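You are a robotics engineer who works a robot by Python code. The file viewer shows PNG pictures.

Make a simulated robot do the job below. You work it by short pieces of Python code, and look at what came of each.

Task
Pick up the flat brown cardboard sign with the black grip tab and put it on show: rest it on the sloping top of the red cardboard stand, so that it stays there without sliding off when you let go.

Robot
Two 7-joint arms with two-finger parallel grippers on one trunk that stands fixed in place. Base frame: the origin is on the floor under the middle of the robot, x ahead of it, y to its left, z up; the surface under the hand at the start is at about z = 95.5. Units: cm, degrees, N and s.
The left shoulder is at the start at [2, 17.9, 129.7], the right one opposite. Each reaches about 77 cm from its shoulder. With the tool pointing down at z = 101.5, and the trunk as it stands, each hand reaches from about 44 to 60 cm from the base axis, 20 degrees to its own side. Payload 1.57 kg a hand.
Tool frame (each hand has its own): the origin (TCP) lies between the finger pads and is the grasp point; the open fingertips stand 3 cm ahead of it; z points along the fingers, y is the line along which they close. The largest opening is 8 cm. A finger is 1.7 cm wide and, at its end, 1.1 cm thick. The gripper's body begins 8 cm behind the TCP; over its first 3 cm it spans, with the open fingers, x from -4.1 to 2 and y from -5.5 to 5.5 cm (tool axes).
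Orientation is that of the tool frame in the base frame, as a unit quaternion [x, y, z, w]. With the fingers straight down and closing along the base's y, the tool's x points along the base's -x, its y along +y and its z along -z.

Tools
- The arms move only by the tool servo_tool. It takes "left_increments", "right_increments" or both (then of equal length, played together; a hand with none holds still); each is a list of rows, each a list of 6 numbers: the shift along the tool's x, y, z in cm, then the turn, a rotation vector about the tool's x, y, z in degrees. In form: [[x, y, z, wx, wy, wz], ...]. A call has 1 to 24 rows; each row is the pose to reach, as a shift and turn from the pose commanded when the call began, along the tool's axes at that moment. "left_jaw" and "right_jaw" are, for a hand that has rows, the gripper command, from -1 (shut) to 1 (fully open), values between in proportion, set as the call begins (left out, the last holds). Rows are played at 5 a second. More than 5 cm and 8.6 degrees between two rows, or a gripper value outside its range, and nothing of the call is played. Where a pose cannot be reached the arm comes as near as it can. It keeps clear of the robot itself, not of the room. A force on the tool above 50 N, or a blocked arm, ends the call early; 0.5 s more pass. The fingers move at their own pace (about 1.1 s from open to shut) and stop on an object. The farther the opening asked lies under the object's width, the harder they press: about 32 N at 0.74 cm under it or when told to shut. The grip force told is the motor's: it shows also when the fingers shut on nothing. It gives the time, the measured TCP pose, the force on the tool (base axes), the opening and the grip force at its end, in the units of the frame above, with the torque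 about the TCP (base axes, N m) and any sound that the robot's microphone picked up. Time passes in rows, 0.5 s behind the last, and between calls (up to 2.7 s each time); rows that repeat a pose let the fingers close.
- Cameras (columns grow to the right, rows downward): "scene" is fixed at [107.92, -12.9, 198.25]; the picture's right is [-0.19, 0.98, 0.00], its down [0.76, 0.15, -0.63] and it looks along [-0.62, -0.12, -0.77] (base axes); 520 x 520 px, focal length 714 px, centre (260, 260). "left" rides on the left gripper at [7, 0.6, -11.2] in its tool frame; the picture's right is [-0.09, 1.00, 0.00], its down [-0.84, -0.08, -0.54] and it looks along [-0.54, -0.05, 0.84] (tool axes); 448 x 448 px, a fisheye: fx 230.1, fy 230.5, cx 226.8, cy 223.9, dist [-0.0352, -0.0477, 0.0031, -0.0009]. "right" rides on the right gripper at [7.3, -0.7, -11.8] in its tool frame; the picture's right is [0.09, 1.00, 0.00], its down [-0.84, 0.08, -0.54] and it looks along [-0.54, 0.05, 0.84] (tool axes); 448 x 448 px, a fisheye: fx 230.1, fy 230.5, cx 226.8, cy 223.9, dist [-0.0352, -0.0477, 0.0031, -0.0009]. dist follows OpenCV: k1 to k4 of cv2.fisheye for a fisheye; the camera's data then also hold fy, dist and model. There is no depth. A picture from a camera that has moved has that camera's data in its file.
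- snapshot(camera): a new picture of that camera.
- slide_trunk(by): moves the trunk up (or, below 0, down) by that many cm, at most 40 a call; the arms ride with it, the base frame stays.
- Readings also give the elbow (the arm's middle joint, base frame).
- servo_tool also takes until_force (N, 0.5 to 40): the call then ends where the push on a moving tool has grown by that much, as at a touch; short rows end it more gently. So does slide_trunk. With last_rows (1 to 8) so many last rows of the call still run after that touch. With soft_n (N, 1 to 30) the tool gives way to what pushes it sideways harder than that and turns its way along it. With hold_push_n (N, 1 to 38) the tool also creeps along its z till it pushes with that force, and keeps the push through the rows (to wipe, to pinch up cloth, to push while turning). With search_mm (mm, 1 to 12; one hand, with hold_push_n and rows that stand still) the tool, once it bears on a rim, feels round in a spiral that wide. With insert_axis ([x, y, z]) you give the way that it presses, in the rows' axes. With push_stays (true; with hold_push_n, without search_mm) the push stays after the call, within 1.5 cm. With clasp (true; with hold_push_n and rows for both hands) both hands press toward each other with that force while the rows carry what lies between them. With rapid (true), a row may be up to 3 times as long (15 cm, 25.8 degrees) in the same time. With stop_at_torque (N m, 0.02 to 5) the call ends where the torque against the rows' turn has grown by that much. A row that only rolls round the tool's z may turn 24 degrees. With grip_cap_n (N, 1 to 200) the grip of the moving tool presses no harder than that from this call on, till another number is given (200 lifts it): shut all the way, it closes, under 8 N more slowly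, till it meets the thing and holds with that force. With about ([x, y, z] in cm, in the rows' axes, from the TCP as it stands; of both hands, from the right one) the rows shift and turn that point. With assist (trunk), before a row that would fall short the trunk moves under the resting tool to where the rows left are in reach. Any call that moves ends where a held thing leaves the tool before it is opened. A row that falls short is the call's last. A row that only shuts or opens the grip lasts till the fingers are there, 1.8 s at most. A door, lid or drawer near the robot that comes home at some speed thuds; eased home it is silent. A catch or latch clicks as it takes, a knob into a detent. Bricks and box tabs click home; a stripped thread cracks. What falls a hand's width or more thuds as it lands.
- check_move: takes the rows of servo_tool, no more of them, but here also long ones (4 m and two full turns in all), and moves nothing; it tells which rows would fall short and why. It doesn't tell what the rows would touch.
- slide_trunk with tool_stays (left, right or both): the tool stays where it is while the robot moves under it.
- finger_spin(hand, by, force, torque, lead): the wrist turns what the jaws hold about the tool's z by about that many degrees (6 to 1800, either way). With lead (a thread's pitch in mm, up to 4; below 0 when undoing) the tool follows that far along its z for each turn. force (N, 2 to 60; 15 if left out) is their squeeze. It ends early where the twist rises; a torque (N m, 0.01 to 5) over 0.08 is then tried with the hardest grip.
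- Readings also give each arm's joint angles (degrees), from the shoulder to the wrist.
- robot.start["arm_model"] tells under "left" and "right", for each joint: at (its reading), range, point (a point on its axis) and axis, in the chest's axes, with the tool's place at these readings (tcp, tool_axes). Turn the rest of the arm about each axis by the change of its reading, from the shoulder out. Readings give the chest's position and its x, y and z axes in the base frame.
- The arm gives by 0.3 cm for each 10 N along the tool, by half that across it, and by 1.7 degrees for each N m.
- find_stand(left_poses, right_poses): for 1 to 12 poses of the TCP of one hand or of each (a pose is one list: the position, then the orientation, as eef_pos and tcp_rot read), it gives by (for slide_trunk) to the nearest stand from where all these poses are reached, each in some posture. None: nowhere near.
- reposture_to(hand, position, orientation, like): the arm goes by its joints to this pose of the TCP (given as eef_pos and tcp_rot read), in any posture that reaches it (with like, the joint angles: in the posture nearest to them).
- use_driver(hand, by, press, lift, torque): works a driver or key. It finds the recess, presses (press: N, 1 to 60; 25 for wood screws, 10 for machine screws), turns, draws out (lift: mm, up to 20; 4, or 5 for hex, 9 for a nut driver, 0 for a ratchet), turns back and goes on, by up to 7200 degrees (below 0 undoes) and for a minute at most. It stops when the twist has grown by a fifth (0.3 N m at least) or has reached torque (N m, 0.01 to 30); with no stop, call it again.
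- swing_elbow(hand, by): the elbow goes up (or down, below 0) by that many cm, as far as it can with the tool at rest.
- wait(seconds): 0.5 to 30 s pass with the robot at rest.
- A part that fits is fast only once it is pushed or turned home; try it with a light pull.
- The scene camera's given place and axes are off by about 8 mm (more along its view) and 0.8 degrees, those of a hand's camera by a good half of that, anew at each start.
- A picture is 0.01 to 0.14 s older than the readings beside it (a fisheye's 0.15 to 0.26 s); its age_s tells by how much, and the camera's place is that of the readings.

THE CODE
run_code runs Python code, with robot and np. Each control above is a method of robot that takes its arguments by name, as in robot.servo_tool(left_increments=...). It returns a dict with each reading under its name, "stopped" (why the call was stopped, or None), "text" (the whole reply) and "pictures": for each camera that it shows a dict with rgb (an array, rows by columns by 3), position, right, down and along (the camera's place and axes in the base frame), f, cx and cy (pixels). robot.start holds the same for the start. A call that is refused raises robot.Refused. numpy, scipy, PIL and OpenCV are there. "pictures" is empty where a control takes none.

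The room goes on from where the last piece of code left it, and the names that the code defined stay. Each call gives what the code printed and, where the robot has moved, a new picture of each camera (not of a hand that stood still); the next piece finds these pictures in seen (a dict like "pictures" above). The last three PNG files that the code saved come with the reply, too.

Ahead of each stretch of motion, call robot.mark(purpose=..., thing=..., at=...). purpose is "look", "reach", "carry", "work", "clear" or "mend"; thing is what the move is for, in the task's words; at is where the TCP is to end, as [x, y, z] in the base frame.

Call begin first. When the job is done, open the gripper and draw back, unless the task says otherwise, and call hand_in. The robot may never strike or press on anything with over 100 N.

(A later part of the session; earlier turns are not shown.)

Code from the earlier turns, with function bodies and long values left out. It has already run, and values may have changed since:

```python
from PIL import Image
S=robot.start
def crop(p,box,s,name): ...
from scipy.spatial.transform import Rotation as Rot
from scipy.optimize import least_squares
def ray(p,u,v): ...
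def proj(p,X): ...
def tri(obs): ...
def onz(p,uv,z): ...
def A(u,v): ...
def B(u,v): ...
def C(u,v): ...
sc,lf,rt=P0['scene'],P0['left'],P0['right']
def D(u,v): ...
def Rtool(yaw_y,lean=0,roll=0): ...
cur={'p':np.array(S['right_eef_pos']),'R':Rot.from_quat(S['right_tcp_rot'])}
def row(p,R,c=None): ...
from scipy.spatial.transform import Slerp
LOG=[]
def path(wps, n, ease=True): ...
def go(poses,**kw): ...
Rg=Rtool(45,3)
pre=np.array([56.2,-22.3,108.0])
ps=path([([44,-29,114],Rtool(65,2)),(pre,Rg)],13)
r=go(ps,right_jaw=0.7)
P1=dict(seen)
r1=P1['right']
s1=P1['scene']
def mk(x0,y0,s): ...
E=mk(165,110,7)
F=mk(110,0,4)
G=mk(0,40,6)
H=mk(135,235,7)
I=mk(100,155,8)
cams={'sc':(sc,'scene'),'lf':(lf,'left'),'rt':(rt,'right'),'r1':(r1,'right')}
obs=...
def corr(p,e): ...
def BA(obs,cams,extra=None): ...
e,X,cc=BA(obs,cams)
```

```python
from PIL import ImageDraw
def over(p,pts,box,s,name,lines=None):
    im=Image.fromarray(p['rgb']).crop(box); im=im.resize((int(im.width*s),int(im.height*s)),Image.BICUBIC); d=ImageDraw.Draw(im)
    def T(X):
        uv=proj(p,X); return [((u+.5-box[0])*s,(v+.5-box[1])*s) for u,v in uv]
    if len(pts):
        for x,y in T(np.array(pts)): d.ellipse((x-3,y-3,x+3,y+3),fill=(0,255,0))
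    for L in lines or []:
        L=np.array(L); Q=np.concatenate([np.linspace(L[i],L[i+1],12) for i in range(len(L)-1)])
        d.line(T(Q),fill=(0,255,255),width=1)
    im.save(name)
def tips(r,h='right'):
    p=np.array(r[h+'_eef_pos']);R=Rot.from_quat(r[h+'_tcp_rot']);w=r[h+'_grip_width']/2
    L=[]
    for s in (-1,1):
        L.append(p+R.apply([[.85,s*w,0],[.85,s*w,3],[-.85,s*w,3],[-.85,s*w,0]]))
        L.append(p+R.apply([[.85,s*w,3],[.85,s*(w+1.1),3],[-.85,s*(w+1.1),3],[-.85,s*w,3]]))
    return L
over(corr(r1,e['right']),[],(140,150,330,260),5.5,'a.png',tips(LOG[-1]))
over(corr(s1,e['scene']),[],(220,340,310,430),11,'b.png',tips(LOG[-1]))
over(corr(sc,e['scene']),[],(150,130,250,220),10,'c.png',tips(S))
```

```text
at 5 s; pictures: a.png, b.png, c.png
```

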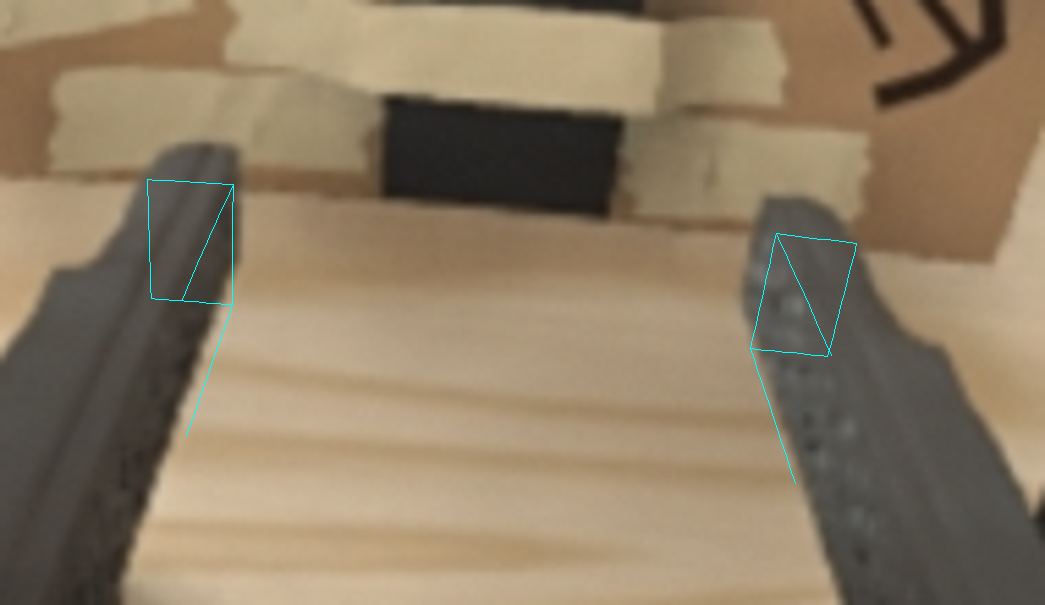

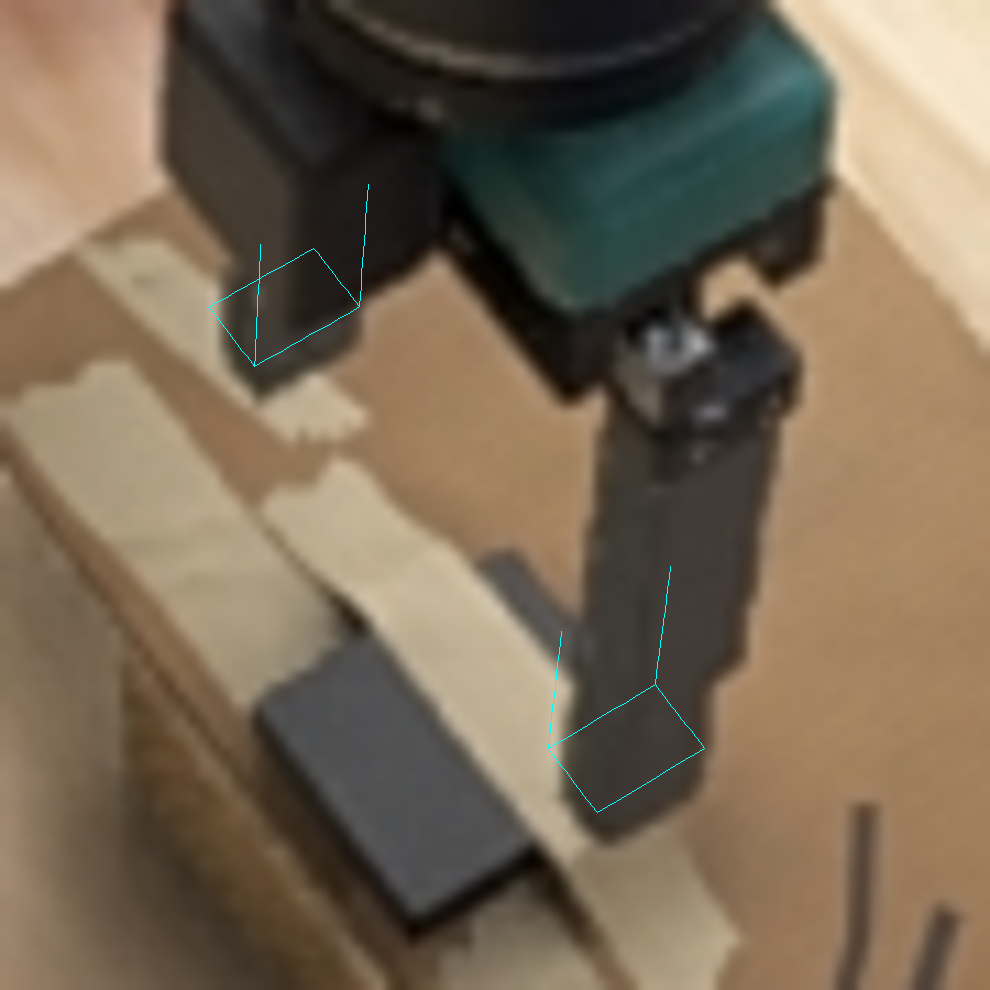

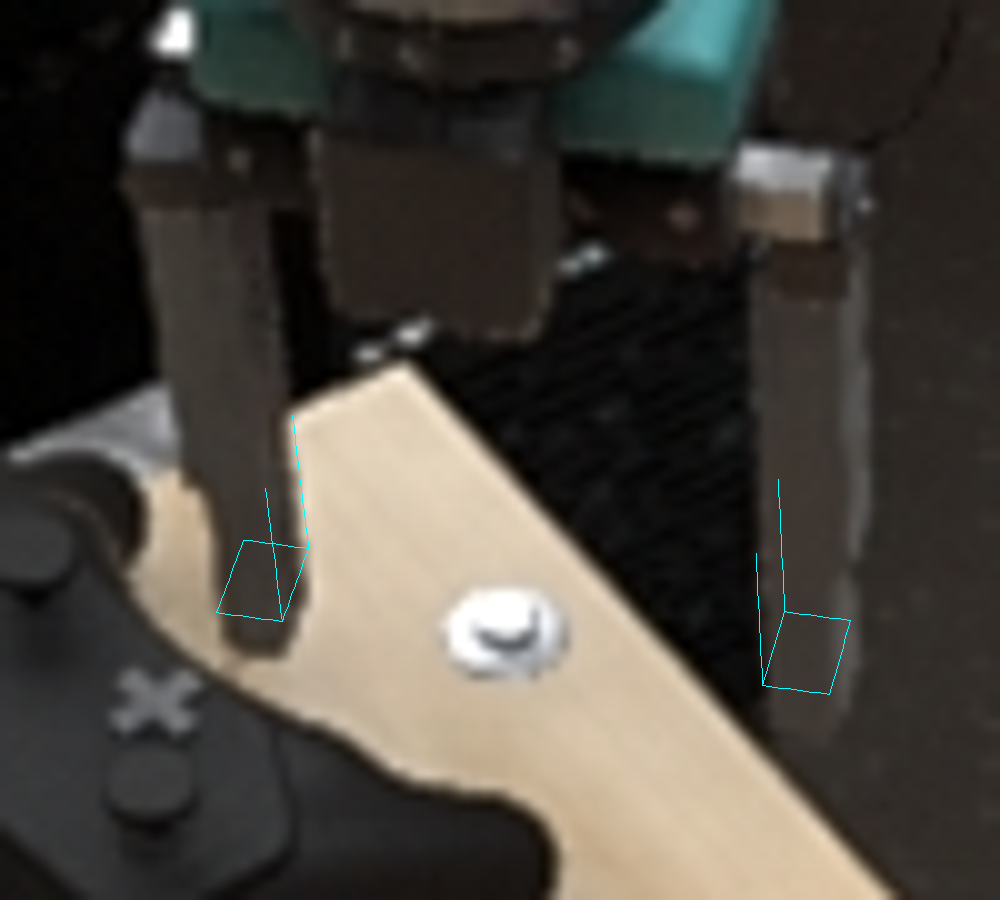

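```python
def tp(r,v,h='right'):
    return np.array(r[h+'_eef_pos'])+Rot.from_quat(r[h+'_tcp_rot']).apply(v)
J=mk(140,150,5.5);K=mk(220,340,11);Lm=mk(150,130,10)
ra=LOG[0]; w=ra['right_grip_width']/2
known=[('r1',tp(ra,[.8,-w,3]),J(238,144)),('r1',tp(ra,[.8,w,3]),J(763,196)),
('r1',tp(ra,[-.8,-w,3]),J(241,262)),('r1',tp(ra,[-.8,w,3]),J(742,302)),
('sc',tp(ra,[-.8,w+1.0,3]),K(606,845)),('sc',tp(ra,[-.8,-w,3]),K(260,401)),('sc',tp(ra,[.8,-w,3]),K(362,343)),
('sc',tp(S,[-.8,-4,3]),Lm(287,659)),('sc',tp(S,[-.8,-5,3]),Lm(228,650)),
('rt',tp(S,[.8,-4,3]),C(221,343)),('rt',tp(S,[.8,4,3]),C(670,385)),
('lf',tp(S,[.8,-4,3],'left'),I(580,279)),
]
def extra(X,cc,e):
    return np.concatenate([(proj(cc[c],P)[0]-np.array(uv))/0.7 for c,P,uv in known])
e,X,cc=BA(obs,cams,extra)
print((extra(X,cc,e)*.7).reshape(-1,2).round(1))
```

```text
scene [-0.06 -0.6   1.62 -0.09  0.28  0.56]
left [ 0.08  0.41 -1.45  0.08  0.03 -0.14]
right [-0.04  0.61 -0.1  -0.37 -0.37 -0.33]
bolt2 [ 19.89 -33.14  95.27] {'sc': 0.3, 'lf': 0.2, 'rt': 0.3}
bolt3 [ 30.74 -22.25  95.2 ] {'sc': 0.3, 'lf': 0.2, 'rt': 0.2}
bolt4 [44.21 -8.81 95.21] {'sc': 0.1, 'lf': 0.3, 'rt': 0.0, 'r1': 0.2}
st_hi_rim [ 30.04 -47.08 101.67] {'sc': 0.2, 'lf': 0.3, 'rt': 0.1}
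st_lo_rim [ 23.97 -29.92  96.48] {'sc': 0.3, 'lf': 0.4, 'rt': 0.2}
st_hi [ 44.14 -42.27 100.72] {'sc': 0.4, 'lf': 0.4, 'rt': 0.1, 'r1': 0.2}
st_lo [ 37.92 -25.22  95.36] {'sc': 0.2, 'lf': 0.3, 'r1': 0.3}
st_foot [ 44.11 -42.21  95.22] {'sc': 0.3, 'r1': 0.3}
st_tape1 [ 32.32 -29.65  96.23] {'sc': 0.3, 'lf': 0.5, 'rt': 0.2, 'r1': 0.2}
st_tape2 [ 38.43 -27.72  96.28] {'sc': 0.2, 'lf': 0.2, 'rt': 0.4, 'r1': 0.1}
sg_a [ 51.28 -31.24  99.19] {'sc': 0.3, 'lf': 0.2, 'rt': 0.7, 'r1': 0.4}
sg_b [ 65.06 -17.26  99.4 ] {'sc': 0.2, 'lf': 0.2, 'r1': 0.1}
arrow1 [ 56.09 -16.83  99.42] {'sc': 0.1, 'lf': 0.1, 'r1': 0.1}
arrow2 [ 57.43 -15.5   99.46] {'sc': 0.0, 'lf': 0.2, 'r1': 0.1}
arrow3 [ 60.7  -17.45  99.44] {'sc': 0.1, 'lf': 0.5, 'r1': 0.2}
arrow4 [ 58.93 -14.37  99.39] {'sc': 0.2, 'lf': 0.4, 'r1': 0.2}
tape_a [ 55.74 -10.71  99.7 ] {'sc': 0.1, 'lf': 0.7, 'r1': 0.3}
tape_b [ 56.56 -12.26  99.55] {'sc': 0.2, 'lf': 0.6, 'r1': 0.3}
tape_c [ 51.6  -14.12  99.43] {'sc': 0.9, 'lf': 0.2, 'r1': 0.4}
tab_oL [ 56.53 -25.26 100.22] {'sc': 0.2, 'r1': 0.1}
tab_oR [ 59.27 -22.48 100.29] {'sc': 0.5, 'r1': 0.3}
tab_iR [ 56.24 -19.49 100.27] {'sc': 0.2, 'r1': 0.1}
tab_iL [ 53.5  -22.25 100.3 ] {'sc': 0.1, 'r1': 0.1}
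[[ 0.7  0.8]
 [ 0.2  0.1]
 [-0.  -0.7]
 [-0.1  0.1]
 [-0.3 -0.8]
 [ 0.4 -0.4]
 [ 0.1 -0.3]
 [ 0.1 -0.7]
 [ 0.  -0.5]
 [ 1.2  0.2]
 [-1.  -0.1]
 [-0.3 -0. ]]
at 5 s; pictures: none, as the robot has not moved
```

```python
om=(X['tab_oL']+X['tab_oR'])/2; im_=(X['tab_iL']+X['tab_iR'])/2
u_in=(im_-om); u_in[2]=0; u_in/=np.linalg.norm(u_in)
for q in [E(315,400),E(620,425)]:
    print('tape edge from outer edge',(onz(cc['r1'],q,100.3)-om)@u_in)
tip=om+1.15*u_in; tip[2]=99.4
Rg=Rtool(45.3,2)
g=tip-Rg.apply([0,0,3]); print(g)
zs=[107.4,106.4,105.4,104.5,103.8,103.3,103.0,102.8,102.65,102.52,102.4,102.28,102.16,102.04,101.92]
p0=cur['p'].copy(); sl=Slerp([0,1],Rot.concatenate([cur['R'],Rg]))
ps=[]
for i,z in enumerate(zs):
    s=min(1,(i+1)/4); s=3*s*s-2*s**3
    p=p0+(g-p0)*s; p[2]=z; ps.append((p,sl(s)))
print(robot.check_move(right_increments=[row(*q) for q in ps])['text'])
robot.mark(purpose='reach',thing='black grip tab of the brown cardboard sign',at=g.tolist())
r=go(ps,right_jaw=0.4,until_force=2.0)
```

```text
tape edge from outer edge 1.9275083307235694
tape edge from outer edge 1.9657297109941343
[ 57.00723703 -22.98579235 102.39817248]
every row is in reach
time: 8.8
left_eef_pos: [39.56, -6.3, 123.86]
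left_tcp_rot: [-0.001, 1.0, 0.001, 0.0]
left_contact_force: [0.0, -0.1, 0.4]
left_wrist_torque: [0.0, -0.04, -0.01]
left_grip_width: 8.0
left_finger_force: 0.1
left_joint angles: [95.9, 4.0, -69.7, 79.0, 92.0, -111.4, 76.5]
left_elbow: [30.89, 17.23, 135.13]
right_eef_pos: [56.83, -23.01, 102.76]
right_tcp_rot: [0.38, 0.925, -0.005, 0.019]
right_contact_force: [0.2, 0.2, 0.4]
right_wrist_torque: [-0.06, -0.03, 0.01]
right_grip_width: 5.62
right_finger_force: 0.2
right_joint angles: [78.6, 21.9, -77.5, 36.3, 75.5, -84.9, 58.4]
right_elbow: [29.73, -26.08, 126.17]
right joints allow a turn about the tool's z of: [110.0, -230.0]
trunk travel left (down, up): [-36.3, 20.7]
chest position: [-0.04, -0.02, 131.15]
chest axes: [[1.0, 0.0, 0.0001], [0.0, 1.0, 0.0], [-0.0001, 0.0, 1.0]]
stopped in row 11 (right hand): the force on the tool changed by as much as was asked; the commanded pose now lies on the row's line, as far along as the tool got
at 9 s; pictures: scene, right
```

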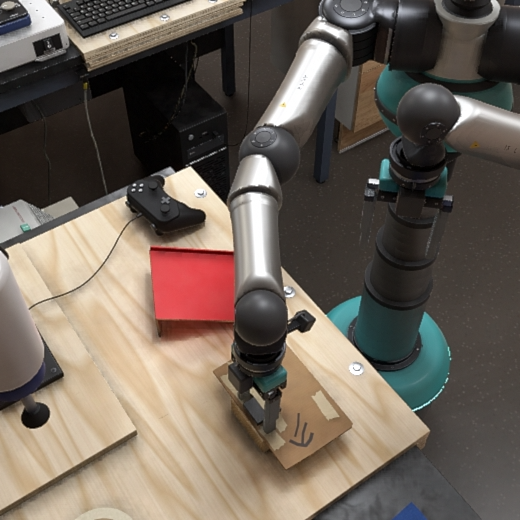

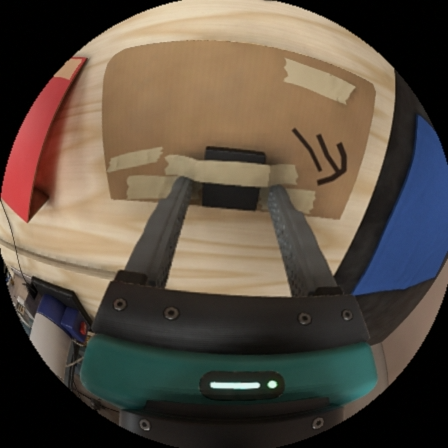

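```python
P2=dict(seen); r2=P2['right']; s2=P2['scene']; rb=LOG[-1]
crop(r2,(155,125,315,235),6.5,'a.png')
crop(s2,(220,365,300,445),12,'b.png')
c2=corr(r2,e['right'])
over(c2,[X[k] for k in X if k[:2] in('sg','ar','ta')],(90,30,390,240),3.5,'c.png',tips(rb))
print(Rot.from_quat(rb['right_tcp_rot']).as_matrix().round(3))
```

```text
[[-0.711  0.703  0.031]
 [ 0.703  0.711 -0.024]
 [-0.039  0.005 -0.999]]
at 9 s; pictures: a.png, b.png, c.png
```

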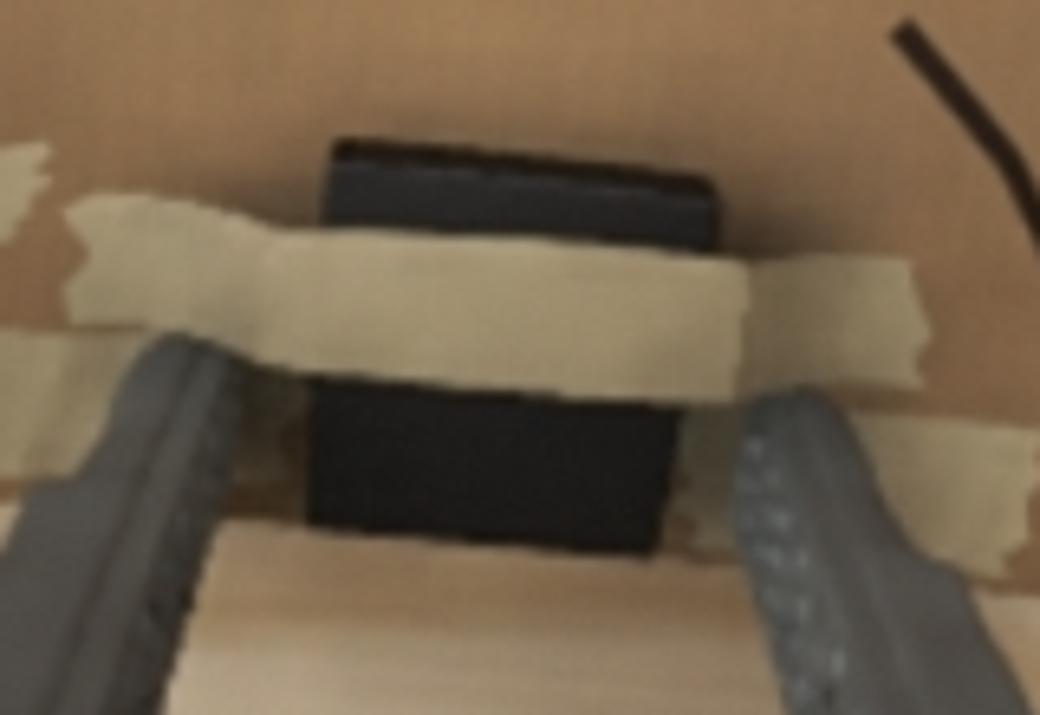

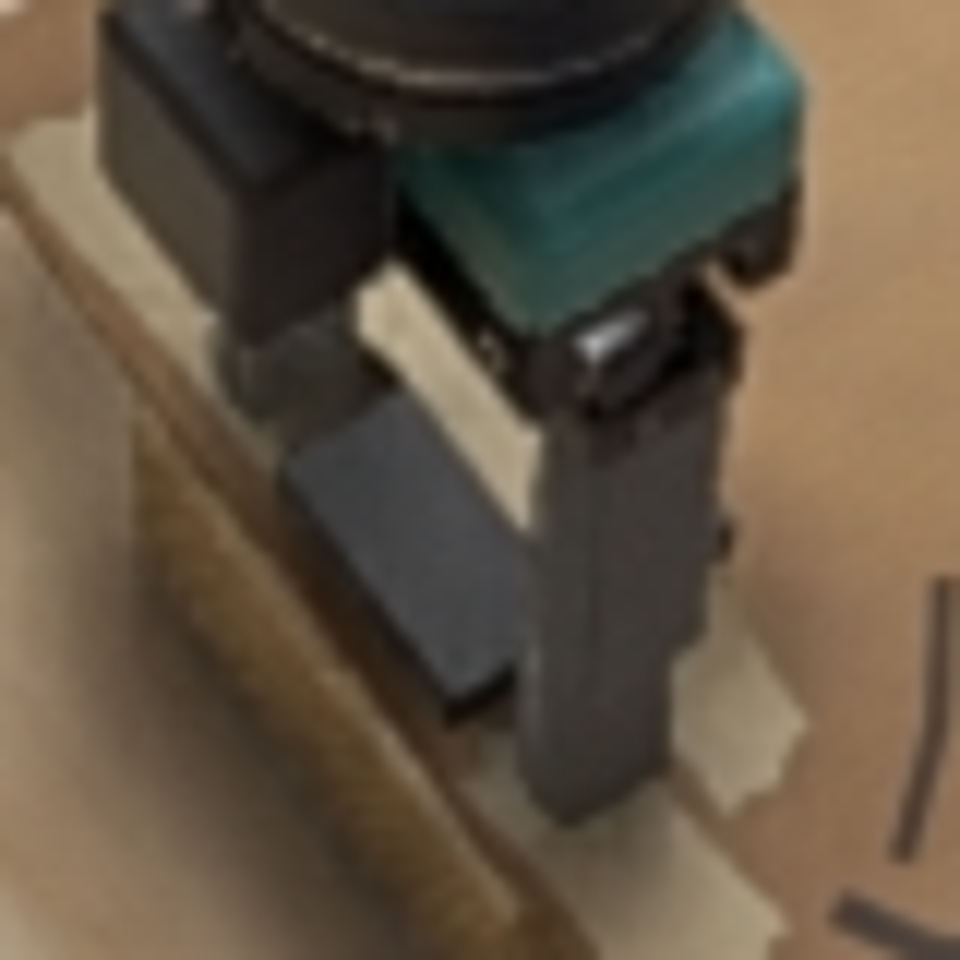

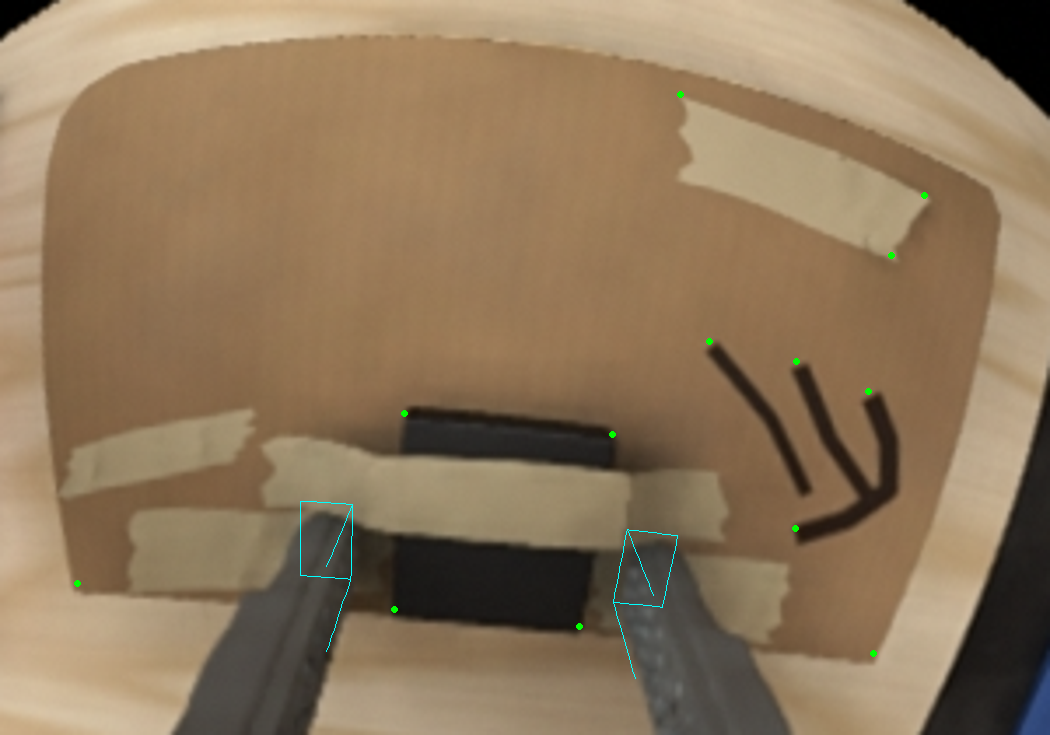

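```python
robot.mark(purpose='reach',thing='black grip tab of the brown cardboard sign',at=cur['p'].tolist())
r=robot.servo_tool(right_increments=[[0,0,0,0,0,0]],right_jaw=-1); LOG.append(r); print(r['text'])
cur['p'],cur['R']=np.array(r['right_eef_pos']),Rot.from_quat(r['right_tcp_rot'])
```

```text
time: 9.8
left_eef_pos: [39.56, -6.3, 123.87]
left_tcp_rot: [-0.001, 1.0, 0.001, 0.0]
left_contact_force: [-0.2, -0.6, 0.5]
left_mean force: [0.08, 0.02, 0.04]
left_wrist_torque: [-0.04, 0.01, 0.0]
left_grip_width: 8.0
left_finger_force: 0.0
left_joint angles: [95.9, 4.0, -69.7, 79.0, 92.0, -111.4, 76.5]
left_elbow: [30.89, 17.23, 135.13]
right_eef_pos: [56.83, -23.01, 102.78]
right_tcp_rot: [0.38, 0.925, -0.005, 0.019]
right_contact_force: [0.0, 0.4, 0.6]
right_mean force: [0.24, 0.03, 0.11]
right_wrist_torque: [0.02, -0.02, -0.01]
right_grip_width: 3.9
right_finger_force: 31.9
right_joint angles: [78.6, 21.9, -77.5, 36.4, 75.5, -85.0, 58.5]
right_elbow: [29.73, -26.08, 126.17]
right joints allow a turn about the tool's z of: [110.0, -230.0]
trunk travel left (down, up): [-36.3, 20.7]
chest position: [-0.03, -0.02, 131.15]
chest axes: [[1.0, 0.0, 0.0], [0.0, 1.0, 0.0], [0.0, 0.0, 1.0]]
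at 10 s; pictures: scene, right
```

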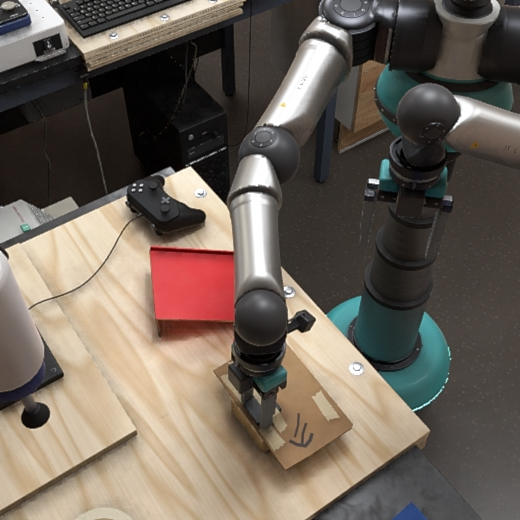

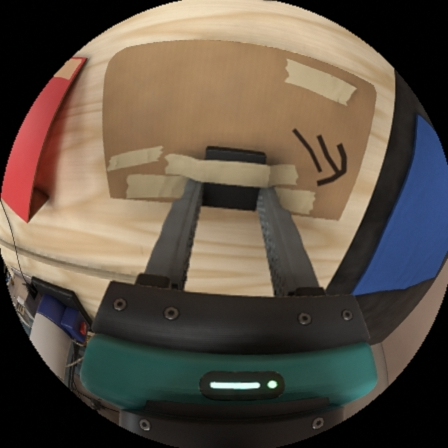

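```python
P3=dict(seen); r3=P3['right']; rc=LOG[-1]
M=mk(90,30,3.5); N=mk(155,125,6.5)
cams['r2']=(r2,'right')
for k,uv in dict(sg_a=M(77,591),sg_b=M(874,662),arrow1=N(900,28),arrow2=M(799,365),arrow3=M(797,537),arrow4=M(871,395),tape_a=M(929,199),tape_b=M(894,261),tape_c=M(680,96),tab_oL=N(307,524),tab_oR=N(655,555),tab_iL=N(329,159),tab_iR=N(721,197)).items(): obs[k]['r2']=uv
def extra2(X,cc,e):
    return np.r_[extra(X,cc,e),[(X[k][2]-99.7)/0.08 for k in ('sg_a','sg_b','arrow1','arrow2','arrow3','arrow4')]]
e,X,cc=BA(obs,cams,extra2)
crop(r2,(0,40,110,235),5,'a.png')
```

```text
scene [ 0.11 -0.62  2.15 -0.1   0.18  0.5 ]
left [ 0.09  0.33 -1.35 -0.17 -0.12 -0.28]
right [-0.03  0.43 -0.2  -1.06 -0.35 -0.46]
bolt2 [ 20.09 -33.17  95.42] {'sc': 0.3, 'lf': 0.3, 'rt': 0.3}
bolt3 [ 30.89 -22.29  95.41] {'sc': 0.2, 'lf': 0.3, 'rt': 0.2}
bolt4 [44.29 -8.95 95.49] {'sc': 0.0, 'lf': 0.4, 'rt': 0.6, 'r1': 0.6}
st_hi_rim [ 30.19 -47.05 101.8 ] {'sc': 0.1, 'lf': 0.3, 'rt': 0.1}
st_lo_rim [ 24.14 -29.95  96.63] {'sc': 0.4, 'lf': 0.5, 'rt': 0.2}
st_hi [ 44.26 -42.19 100.96] {'sc': 0.3, 'lf': 0.3, 'rt': 0.5, 'r1': 0.2}
st_lo [ 38.07 -25.25  95.55] {'sc': 0.5, 'lf': 0.4, 'r1': 0.6}
st_foot [ 44.28 -42.09  95.55] {'sc': 0.2, 'r1': 0.2}
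st_tape1 [ 32.49 -29.65  96.4 ] {'sc': 0.2, 'lf': 0.5, 'rt': 0.2, 'r1': 0.3}
st_tape2 [ 38.58 -27.71  96.5 ] {'sc': 0.4, 'lf': 0.3, 'rt': 0.4, 'r1': 0.3}
sg_a [ 51.37 -31.14  99.58] {'sc': 0.1, 'lf': 0.3, 'rt': 0.7, 'r1': 0.3, 'r2': 0.3}
sg_b [ 65.02 -17.29  99.7 ] {'sc': 0.4, 'lf': 0.2, 'r1': 0.7, 'r2': 0.7}
arrow1 [ 56.08 -16.86  99.69] {'sc': 0.2, 'lf': 0.0, 'r1': 0.6, 'r2': 0.4}
arrow2 [ 57.39 -15.53  99.7 ] {'sc': 0.2, 'lf': 0.3, 'r1': 0.4, 'r2': 0.2}
arrow3 [ 60.69 -17.49  99.71] {'sc': 0.0, 'lf': 0.4, 'r1': 1.0, 'r2': 0.5}
arrow4 [ 58.86 -14.42  99.66] {'sc': 0.5, 'lf': 0.5, 'r1': 0.4, 'r2': 0.1}
tape_a [ 55.71 -10.8   99.92] {'sc': 0.1, 'lf': 0.7, 'r1': 0.2, 'r2': 0.4}
tape_b [ 56.54 -12.35  99.75] {'sc': 0.4, 'lf': 0.5, 'r1': 0.3, 'r2': 0.4}
tape_c [ 51.59 -14.2   99.6 ] {'sc': 1.0, 'lf': 0.5, 'r1': 0.3, 'r2': 0.2}
tab_oL [ 56.53 -25.25 100.46] {'sc': 0.3, 'r1': 0.3, 'r2': 0.3}
tab_oR [ 59.26 -22.46 100.53] {'sc': 0.6, 'r1': 0.4, 'r2': 0.2}
tab_iR [ 56.24 -19.47 100.49] {'sc': 0.5, 'r1': 0.4, 'r2': 0.4}
tab_iL [ 53.51 -22.25 100.49] {'sc': 0.2, 'r1': 0.2, 'r2': 0.1}
at 10 s; pictures: a.png
```

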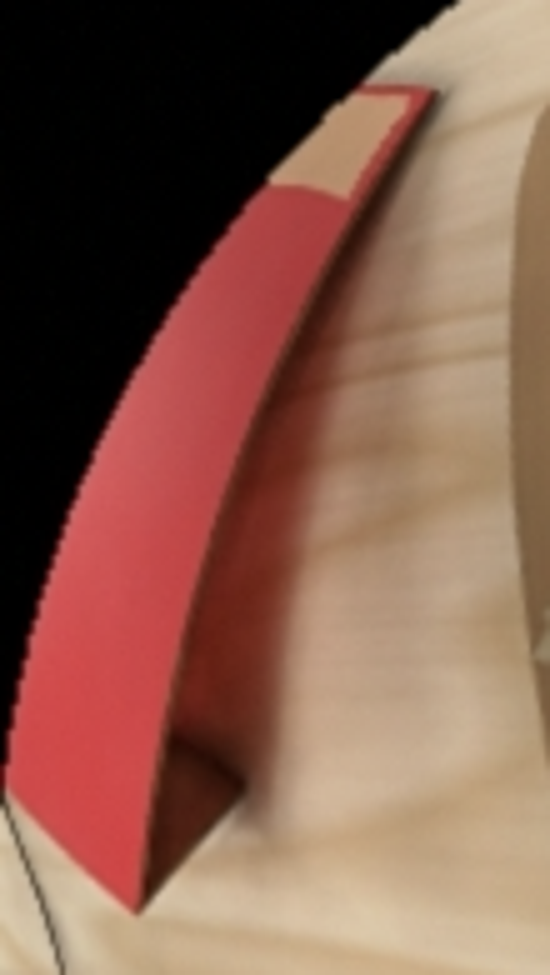

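```python
c3=corr(r3,e['right'])
# sign frame: origin on top surface, a = long axis toward the arrow end, b = inward from the tab edge
sa=onz(c3,M(77,591),99.7); sb=onz(c3,M(874,662),99.7)
a=(X['sg_b']-X['sg_a']); a[2]=0; a/=np.linalg.norm(a); b=np.cross([0,0,1],a)
for uv in [(77,591),(874,662),(43,300),(998,220),(400,37),(200,55),(700,72),(980,185)]:
    q=onz(c3,M(*uv),99.7)-X['sg_a']; print(uv,round(q@a,2),round(q@b,2))
Ls,Ws=19.5,12.2
sc0=X['sg_a']+a*Ls/2+b*Ws/2; sc0[2]=99.7
Rs0=Rot.from_matrix(np.stack([a,b,[0,0,1]],1))
pg,Rgm=np.array(rc['right_eef_pos']),Rot.from_quat(rc['right_tcp_rot'])
R_ts=Rgm.inv()*Rs0; p_ts=Rgm.inv().apply(sc0-pg)   # sign in tool frame
print('sign in tool',p_ts.round(2),R_ts.as_matrix().round(3))
# stand frame
d1=X['st_lo']-X['st_hi']; d2=X['st_lo_rim']-X['st_hi_rim']
for d in (d1,d2): print('yaw',np.degrees(np.arctan2(d[1],d[0])),'slope',np.degrees(np.arctan2(-d[2],np.hypot(d[0],d[1]))),np.linalg.norm(d))
yaw=np.radians(109.7); slp=np.radians(16.2)
dn=np.array([np.cos(yaw)*np.cos(slp),np.sin(yaw)*np.cos(slp),-np.sin(slp)]); bb=np.array([-np.sin(yaw),np.cos(yaw),0]); nn=np.cross(dn,bb)
O=(X['st_lo']+X['st_hi'])/2+np.array([0,0,.08])
for k in X:
    if k[:2]=='st': print(k,((X[k]-O)@np.stack([dn,bb,nn],1)).round(2))
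Rst=Rot.from_matrix(np.stack([dn,bb,nn],1))
def tool_for(u,v,h):
    Rt=Rst*R_ts.inv(); c=O+u*dn+v*bb+h*nn
    return c-Rt.apply(p_ts),Rt
U,V=-1.0,7.2
pl,Rl=tool_for(U,V,0.25); ph,_=tool_for(U,V,2.5)
print(pl,ph,Rl.as_matrix().round(2))
rv=(cur['R'].inv()*Rl).as_rotvec()
def Rf(s): return cur['R']*Rot.from_rotvec(rv*s)
p0=cur['p'].copy()
wps=[(p0+[-0.3,-0.1,3.0],Rf(0.0)),(p0+[-3.5,-2,6.0],Rf(.17)),((p0+ph)/2*[1,1,0]+[-1,-.5,109.3],Rf(.6)),(ph+[0.6,0.8,2.6],Rf(.96)),(ph,Rl)]
ps=path(wps,18)
print(robot.check_move(right_increments=[row(*q) for q in ps]+[row(pl,Rl)])['text'])
gr=np.array([[x,y,-.3] for x in np.linspace(-Ls/2,Ls/2,21) for y in np.linspace(-Ws/2,Ws/2,13)])
prev=(cur['p'],cur['R'])
for p,R in ps:
    W=p+R.apply(p_ts+R_ts.apply(gr)); Q=(W-O)@np.stack([dn,bb,nn],1)
    m=(abs(Q[:,0])<10.5)&(Q[:,1]>-1)&(Q[:,1]<16); mr=m&(Q[:,1]>14.2)
    Bq=(W-sc0)@np.stack([a,b,[0,0,1]],1); mb=(abs(Bq[:,0])<6)&(abs(Bq[:,1])<7.5)
    print(p.round(1),'step',np.linalg.norm(p-prev[0]).round(1),np.degrees((prev[1].inv()*R).magnitude()).round(1),'minz',W[:,2].min().round(1),'stand',Q[m,2].min().round(1) if m.any() else None,'rim',Q[mr,2].min().round(1) if mr.any() else None,'box',Bq[mb,2].min().round(1) if mb.any() else None); prev=(p,R)
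def outline(p,R): return [p+R.apply(p_ts+R_ts.apply([x*Ls/2,y*Ws/2,0])) for x,y in [(-1,-1),(1,-1),(1,1),(-1,1),(-1,-1)]]
over(cc['sc'],[],(130,220,390,480),4,'a.png',[outline(pg,Rgm),outline(pl,Rl)])
```

```text
(77, 591) 0.07 0.04
(874, 662) 19.48 -0.07
(43, 300) -0.05 7.11
(998, 220) 19.66 11.55
(400, 37) 7.06 12.33
(200, 55) 3.23 12.25
(700, 72) 12.51 12.39
(980, 185) 19.05 12.21
sign in tool [4.4  0.11 2.91] [[ 0.001  0.999 -0.039]
 [ 1.    -0.001  0.005]
 [ 0.005 -0.039 -0.999]]
yaw 110.07850468035399 slope 16.693539257710164 18.83264998975608
yaw 109.47416618125543 slope 15.926077461959043 18.855859333021222
st_hi_rim [-9.47 14.83  0.86]
st_lo_rim [ 9.39 14.76  0.95]
st_hi [-9.39 -0.06  0.  ]
st_lo [ 9.44  0.06 -0.16]
st_foot [-7.8  -0.11 -5.17]
st_tape1 [7.03 6.8  0.02]
st_tape2 [6.78 0.4  0.06]
[ 38.46426013 -34.84664914 101.84686462] [ 38.25265532 -34.25565984 104.00752541] [[-0.94 -0.32  0.13]
 [-0.35  0.91 -0.24]
 [-0.04 -0.27 -0.96]]
every row is in reach
[ 56.8 -23.  103.7] step 0.9 0.0 minz 100.3 stand None rim None box 0.6
[ 56.7 -23.1 104.8] step 1.2 0.0 minz 101.4 stand None rim None box 1.7
[ 56.5 -23.1 106. ] step 1.2 0.1 minz 102.7 stand None rim None box 3.0
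[ 55.5 -23.7 107.4] step 1.7 3.0 minz 103.8 stand None rim None box 4.2
[ 54.  -24.6 108.6] step 2.1 5.7 minz 104.6 stand None rim None box 5.0
[ 52.6 -25.5 108.9] step 1.6 5.3 minz 104.7 stand 8.4 rim None box 5.0
[ 51.3 -26.2 109.1] step 1.5 5.4 minz 104.5 stand 7.9 rim None box 4.9
[ 50.  -27.  109.2] step 1.5 5.7 minz 104.4 stand 7.7 rim None box 4.8
[ 48.7 -27.8 109.3] step 1.6 5.8 minz 104.2 stand 7.4 rim None box 4.7
[ 47.3 -28.7 109.3] step 1.7 5.8 minz 104.0 stand 7.3 rim None box 4.5
[ 45.7 -29.6 109.3] step 1.9 5.8 minz 103.7 stand 7.1 rim None box 4.4
[ 43.6 -30.7 108.9] step 2.3 6.2 minz 103.2 stand 6.8 rim None box None
[ 41.6 -31.7 108.3] step 2.3 5.8 minz 102.5 stand 6.3 rim None box None
[ 40.1 -32.6 107.6] step 2.0 4.7 minz 101.7 stand 5.7 rim None box None
[ 39.1 -33.3 106.9] step 1.4 3.2 minz 100.9 stand 5.0 rim None box None
[ 38.6 -33.7 106. ] step 1.1 1.8 minz 100.0 stand 4.2 rim None box None
[ 38.4 -34.1 104.9] step 1.2 1.1 minz 98.9 stand 3.1 rim None box None
[ 38.3 -34.3 104. ] step 0.9 0.6 minz 98.0 stand 2.2 rim None box None
at 10 s; pictures: scene, a.png
```

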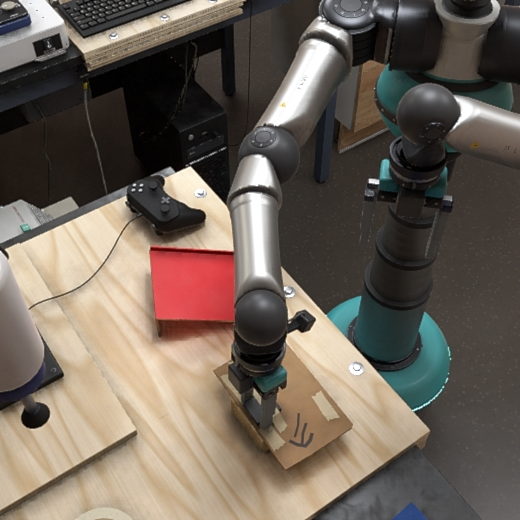

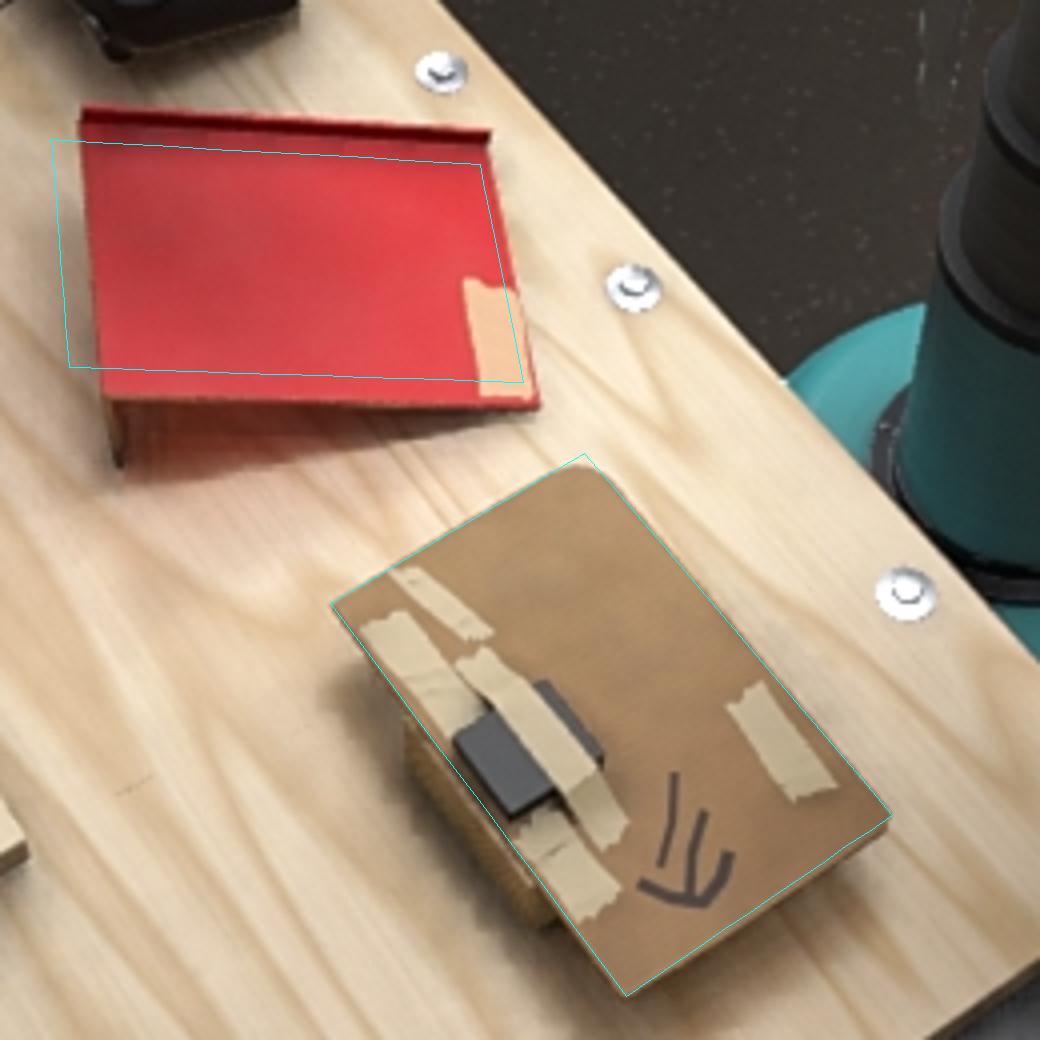

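```python
robot.mark(purpose='carry',thing='brown cardboard sign to the sloping top of the red stand',at=ph.tolist())
r=go(ps)
```

```text
time: 13.8
left_eef_pos: [39.56, -6.3, 123.87]
left_tcp_rot: [-0.001, 1.0, 0.001, 0.0]
left_contact_force: [0.2, 0.2, 0.5]
left_wrist_torque: [0.05, -0.04, 0.0]
left_grip_width: 8.0
left_finger_force: 0.0
left_joint angles: [95.6, 4.1, -69.8, 79.2, 91.9, -111.2, 76.6]
left_elbow: [31.07, 17.27, 135.08]
right_eef_pos: [38.41, -34.25, 104.04]
right_tcp_rot: [-0.17, 0.976, -0.131, 0.041]
right_contact_force: [-0.7, 0.4, 0.4]
right_wrist_torque: [-0.01, -0.01, -0.03]
right_grip_width: 3.9
right_finger_force: 31.8
right_joint angles: [73.0, 70.7, -83.7, 111.5, 65.9, -86.9, 22.6]
right_elbow: [13.75, -44.46, 127.9]
right joints allow a turn about the tool's z of: [150.0, -190.0]
trunk travel left (down, up): [-36.3, 20.7]
chest position: [-0.01, 0.04, 131.3]
chest axes: [[1.0, 0.0, 0.0], [0.0, 1.0, 0.0], [0.0, 0.0, 1.0]]
at 14 s; pictures: scene, right
```

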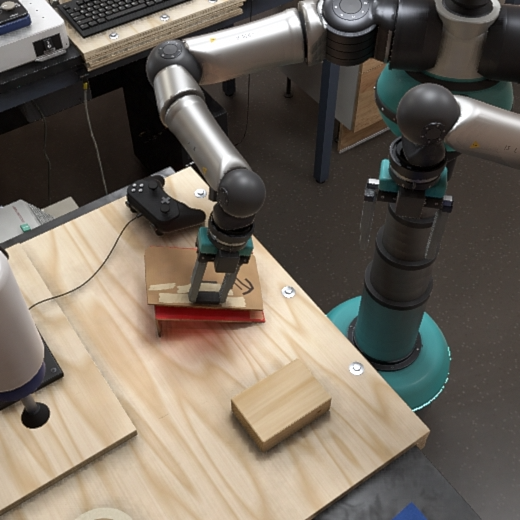

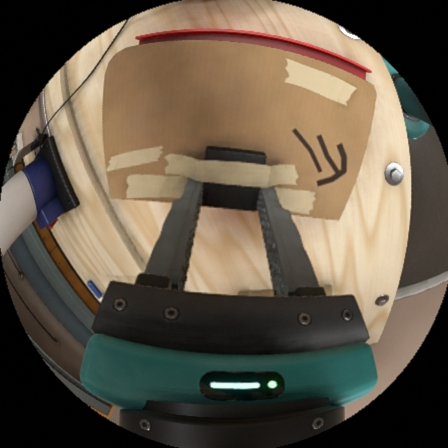

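```python
P4=dict(seen); r4=P4['right']; s4=P4['scene']; rd=LOG[-1]
pm,Rm=np.array(rd['right_eef_pos']),Rot.from_quat(rd['right_tcp_rot'])
print('pose err',(pm-ph).round(2),np.degrees((Rl.inv()*Rm).as_rotvec()).round(2))
c4=corr(r4,e['right'])
stl=[X['st_hi'],X['st_lo'],X['st_lo_rim'],X['st_hi_rim'],X['st_hi']]
over(c4,[X['st_hi_rim'],X['st_lo_rim'],X['bolt3'],X['bolt4']],(90,10,410,240),3.3,'a.png',[outline(pm,Rm),stl])
over(corr(s4,e['scene']),[],(130,220,290,350),6.5,'b.png',[outline(pm,Rm),stl])
crop(r4,(90,10,410,130),3.3,'c.png')
```

```text
pose err [0.16 0.01 0.03] [-0.26  0.18  0.16]
at 14 s; pictures: a.png, b.png, c.png
```

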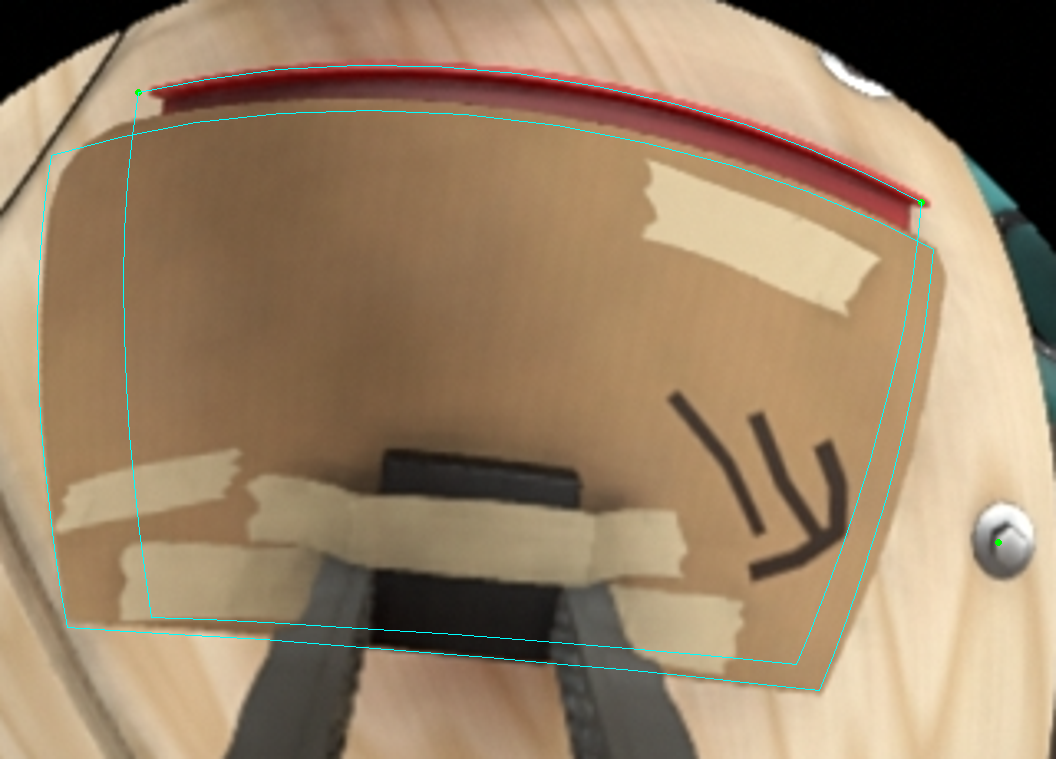

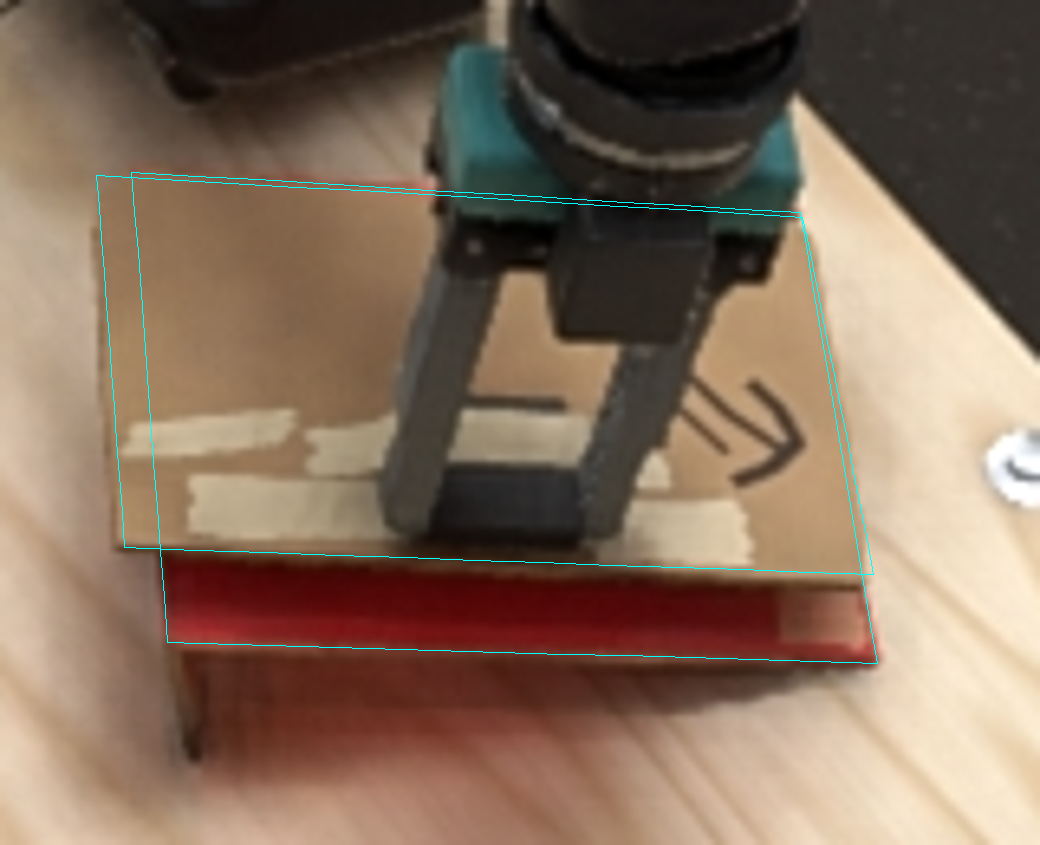

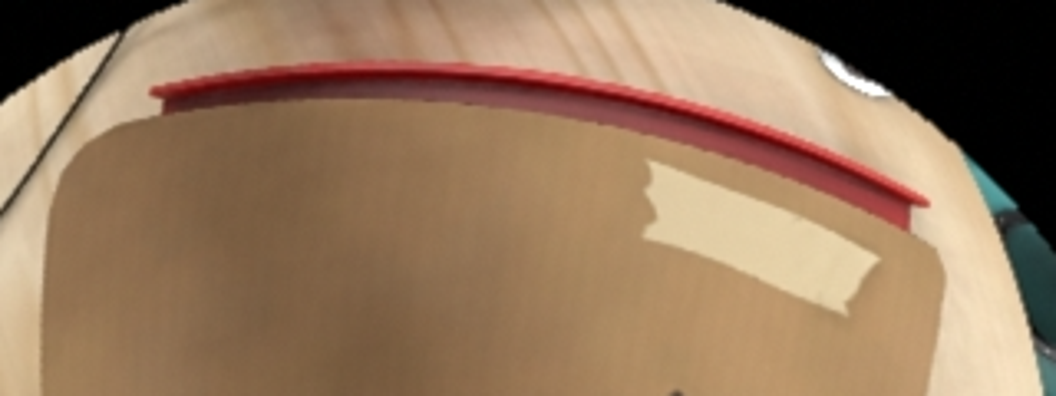

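```python
hs=[2.1,1.65,1.25,0.95,0.75,0.6,0.48,0.37,0.27,0.17,0.07,-0.03,-0.13,-0.23,-0.33,-0.43]
ps=[tool_for(U+0.25*min(1,(i+1)/3),V+0.1*min(1,(i+1)/3),h) for i,h in enumerate(hs)]
robot.mark(purpose='carry',thing='brown cardboard sign onto the sloping top of the red stand',at=tool_for(U+.25,V+.1,.25)[0].tolist())
r=go(ps,until_force=1.5)
pm,Rm=np.array(r['right_eef_pos']),Rot.from_quat(r['right_tcp_rot'])
print([((q-O)@np.stack([dn,bb,nn],1)).round(2) for q in outline(pm,Rm)[:4]])
```

```text
time: 16.2
left_eef_pos: [39.56, -6.29, 123.86]
left_tcp_rot: [-0.001, 1.0, 0.001, 0.0]
left_contact_force: [0.0, 0.4, -0.6]
left_wrist_torque: [0.04, 0.01, -0.01]
left_grip_width: 8.0
left_finger_force: 0.1
left_joint angles: [95.6, 4.1, -69.8, 79.2, 91.9, -111.2, 76.6]
left_elbow: [31.07, 17.27, 135.08]
right_eef_pos: [38.45, -34.63, 102.13]
right_tcp_rot: [-0.17, 0.976, -0.132, 0.041]
right_contact_force: [-0.1, -0.1, 0.0]
right_wrist_torque: [-0.01, -0.02, -0.02]
right_grip_width: 3.9
right_finger_force: 31.8
right_joint angles: [70.7, 70.4, -84.6, 110.0, 64.0, -84.1, 22.6]
right_elbow: [13.99, -44.53, 127.38]
right joints allow a turn about the tool's z of: [150.0, -190.0]
trunk travel left (down, up): [-36.5, 20.5]
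chest position: [-0.02, 0.06, 131.29]
chest axes: [[1.0, 0.0, 0.0001], [0.0, 1.0, 0.0], [-0.0001, 0.0, 1.0]]
stopped in row 10 (right hand): the force on the tool changed by as much as was asked; the commanded pose now lies on the row's line, as far along as the tool got
[array([-10.62,   1.08,   0.55]), array([8.87, 1.03, 0.6 ]), array([ 8.91, 13.23,  0.64]), array([-10.59,  13.28,   0.59])]
at 16 s; pictures: scene, right
```

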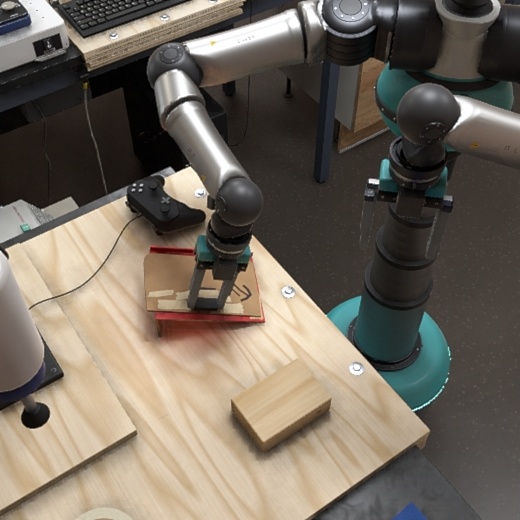

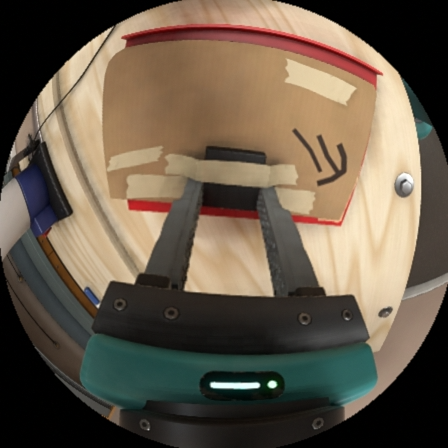

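```python
P5=dict(seen); r5=P5['right']; s5=P5['scene']; re_=LOG[-1]
c5=corr(r5,e['right'])
crop(r5,(90,10,410,240),3.3,'a.png')
crop(s5,(135,235,275,345),7,'b.png')
print(np.abs(r5['rgb'][130:215,150:350].astype(int)-r4['rgb'][130:215,150:350]).mean())
crop(r5,(280,170,380,240),10,'c.png')
```

```text
6.707509803921568
at 16 s; pictures: a.png, b.png, c.png
```

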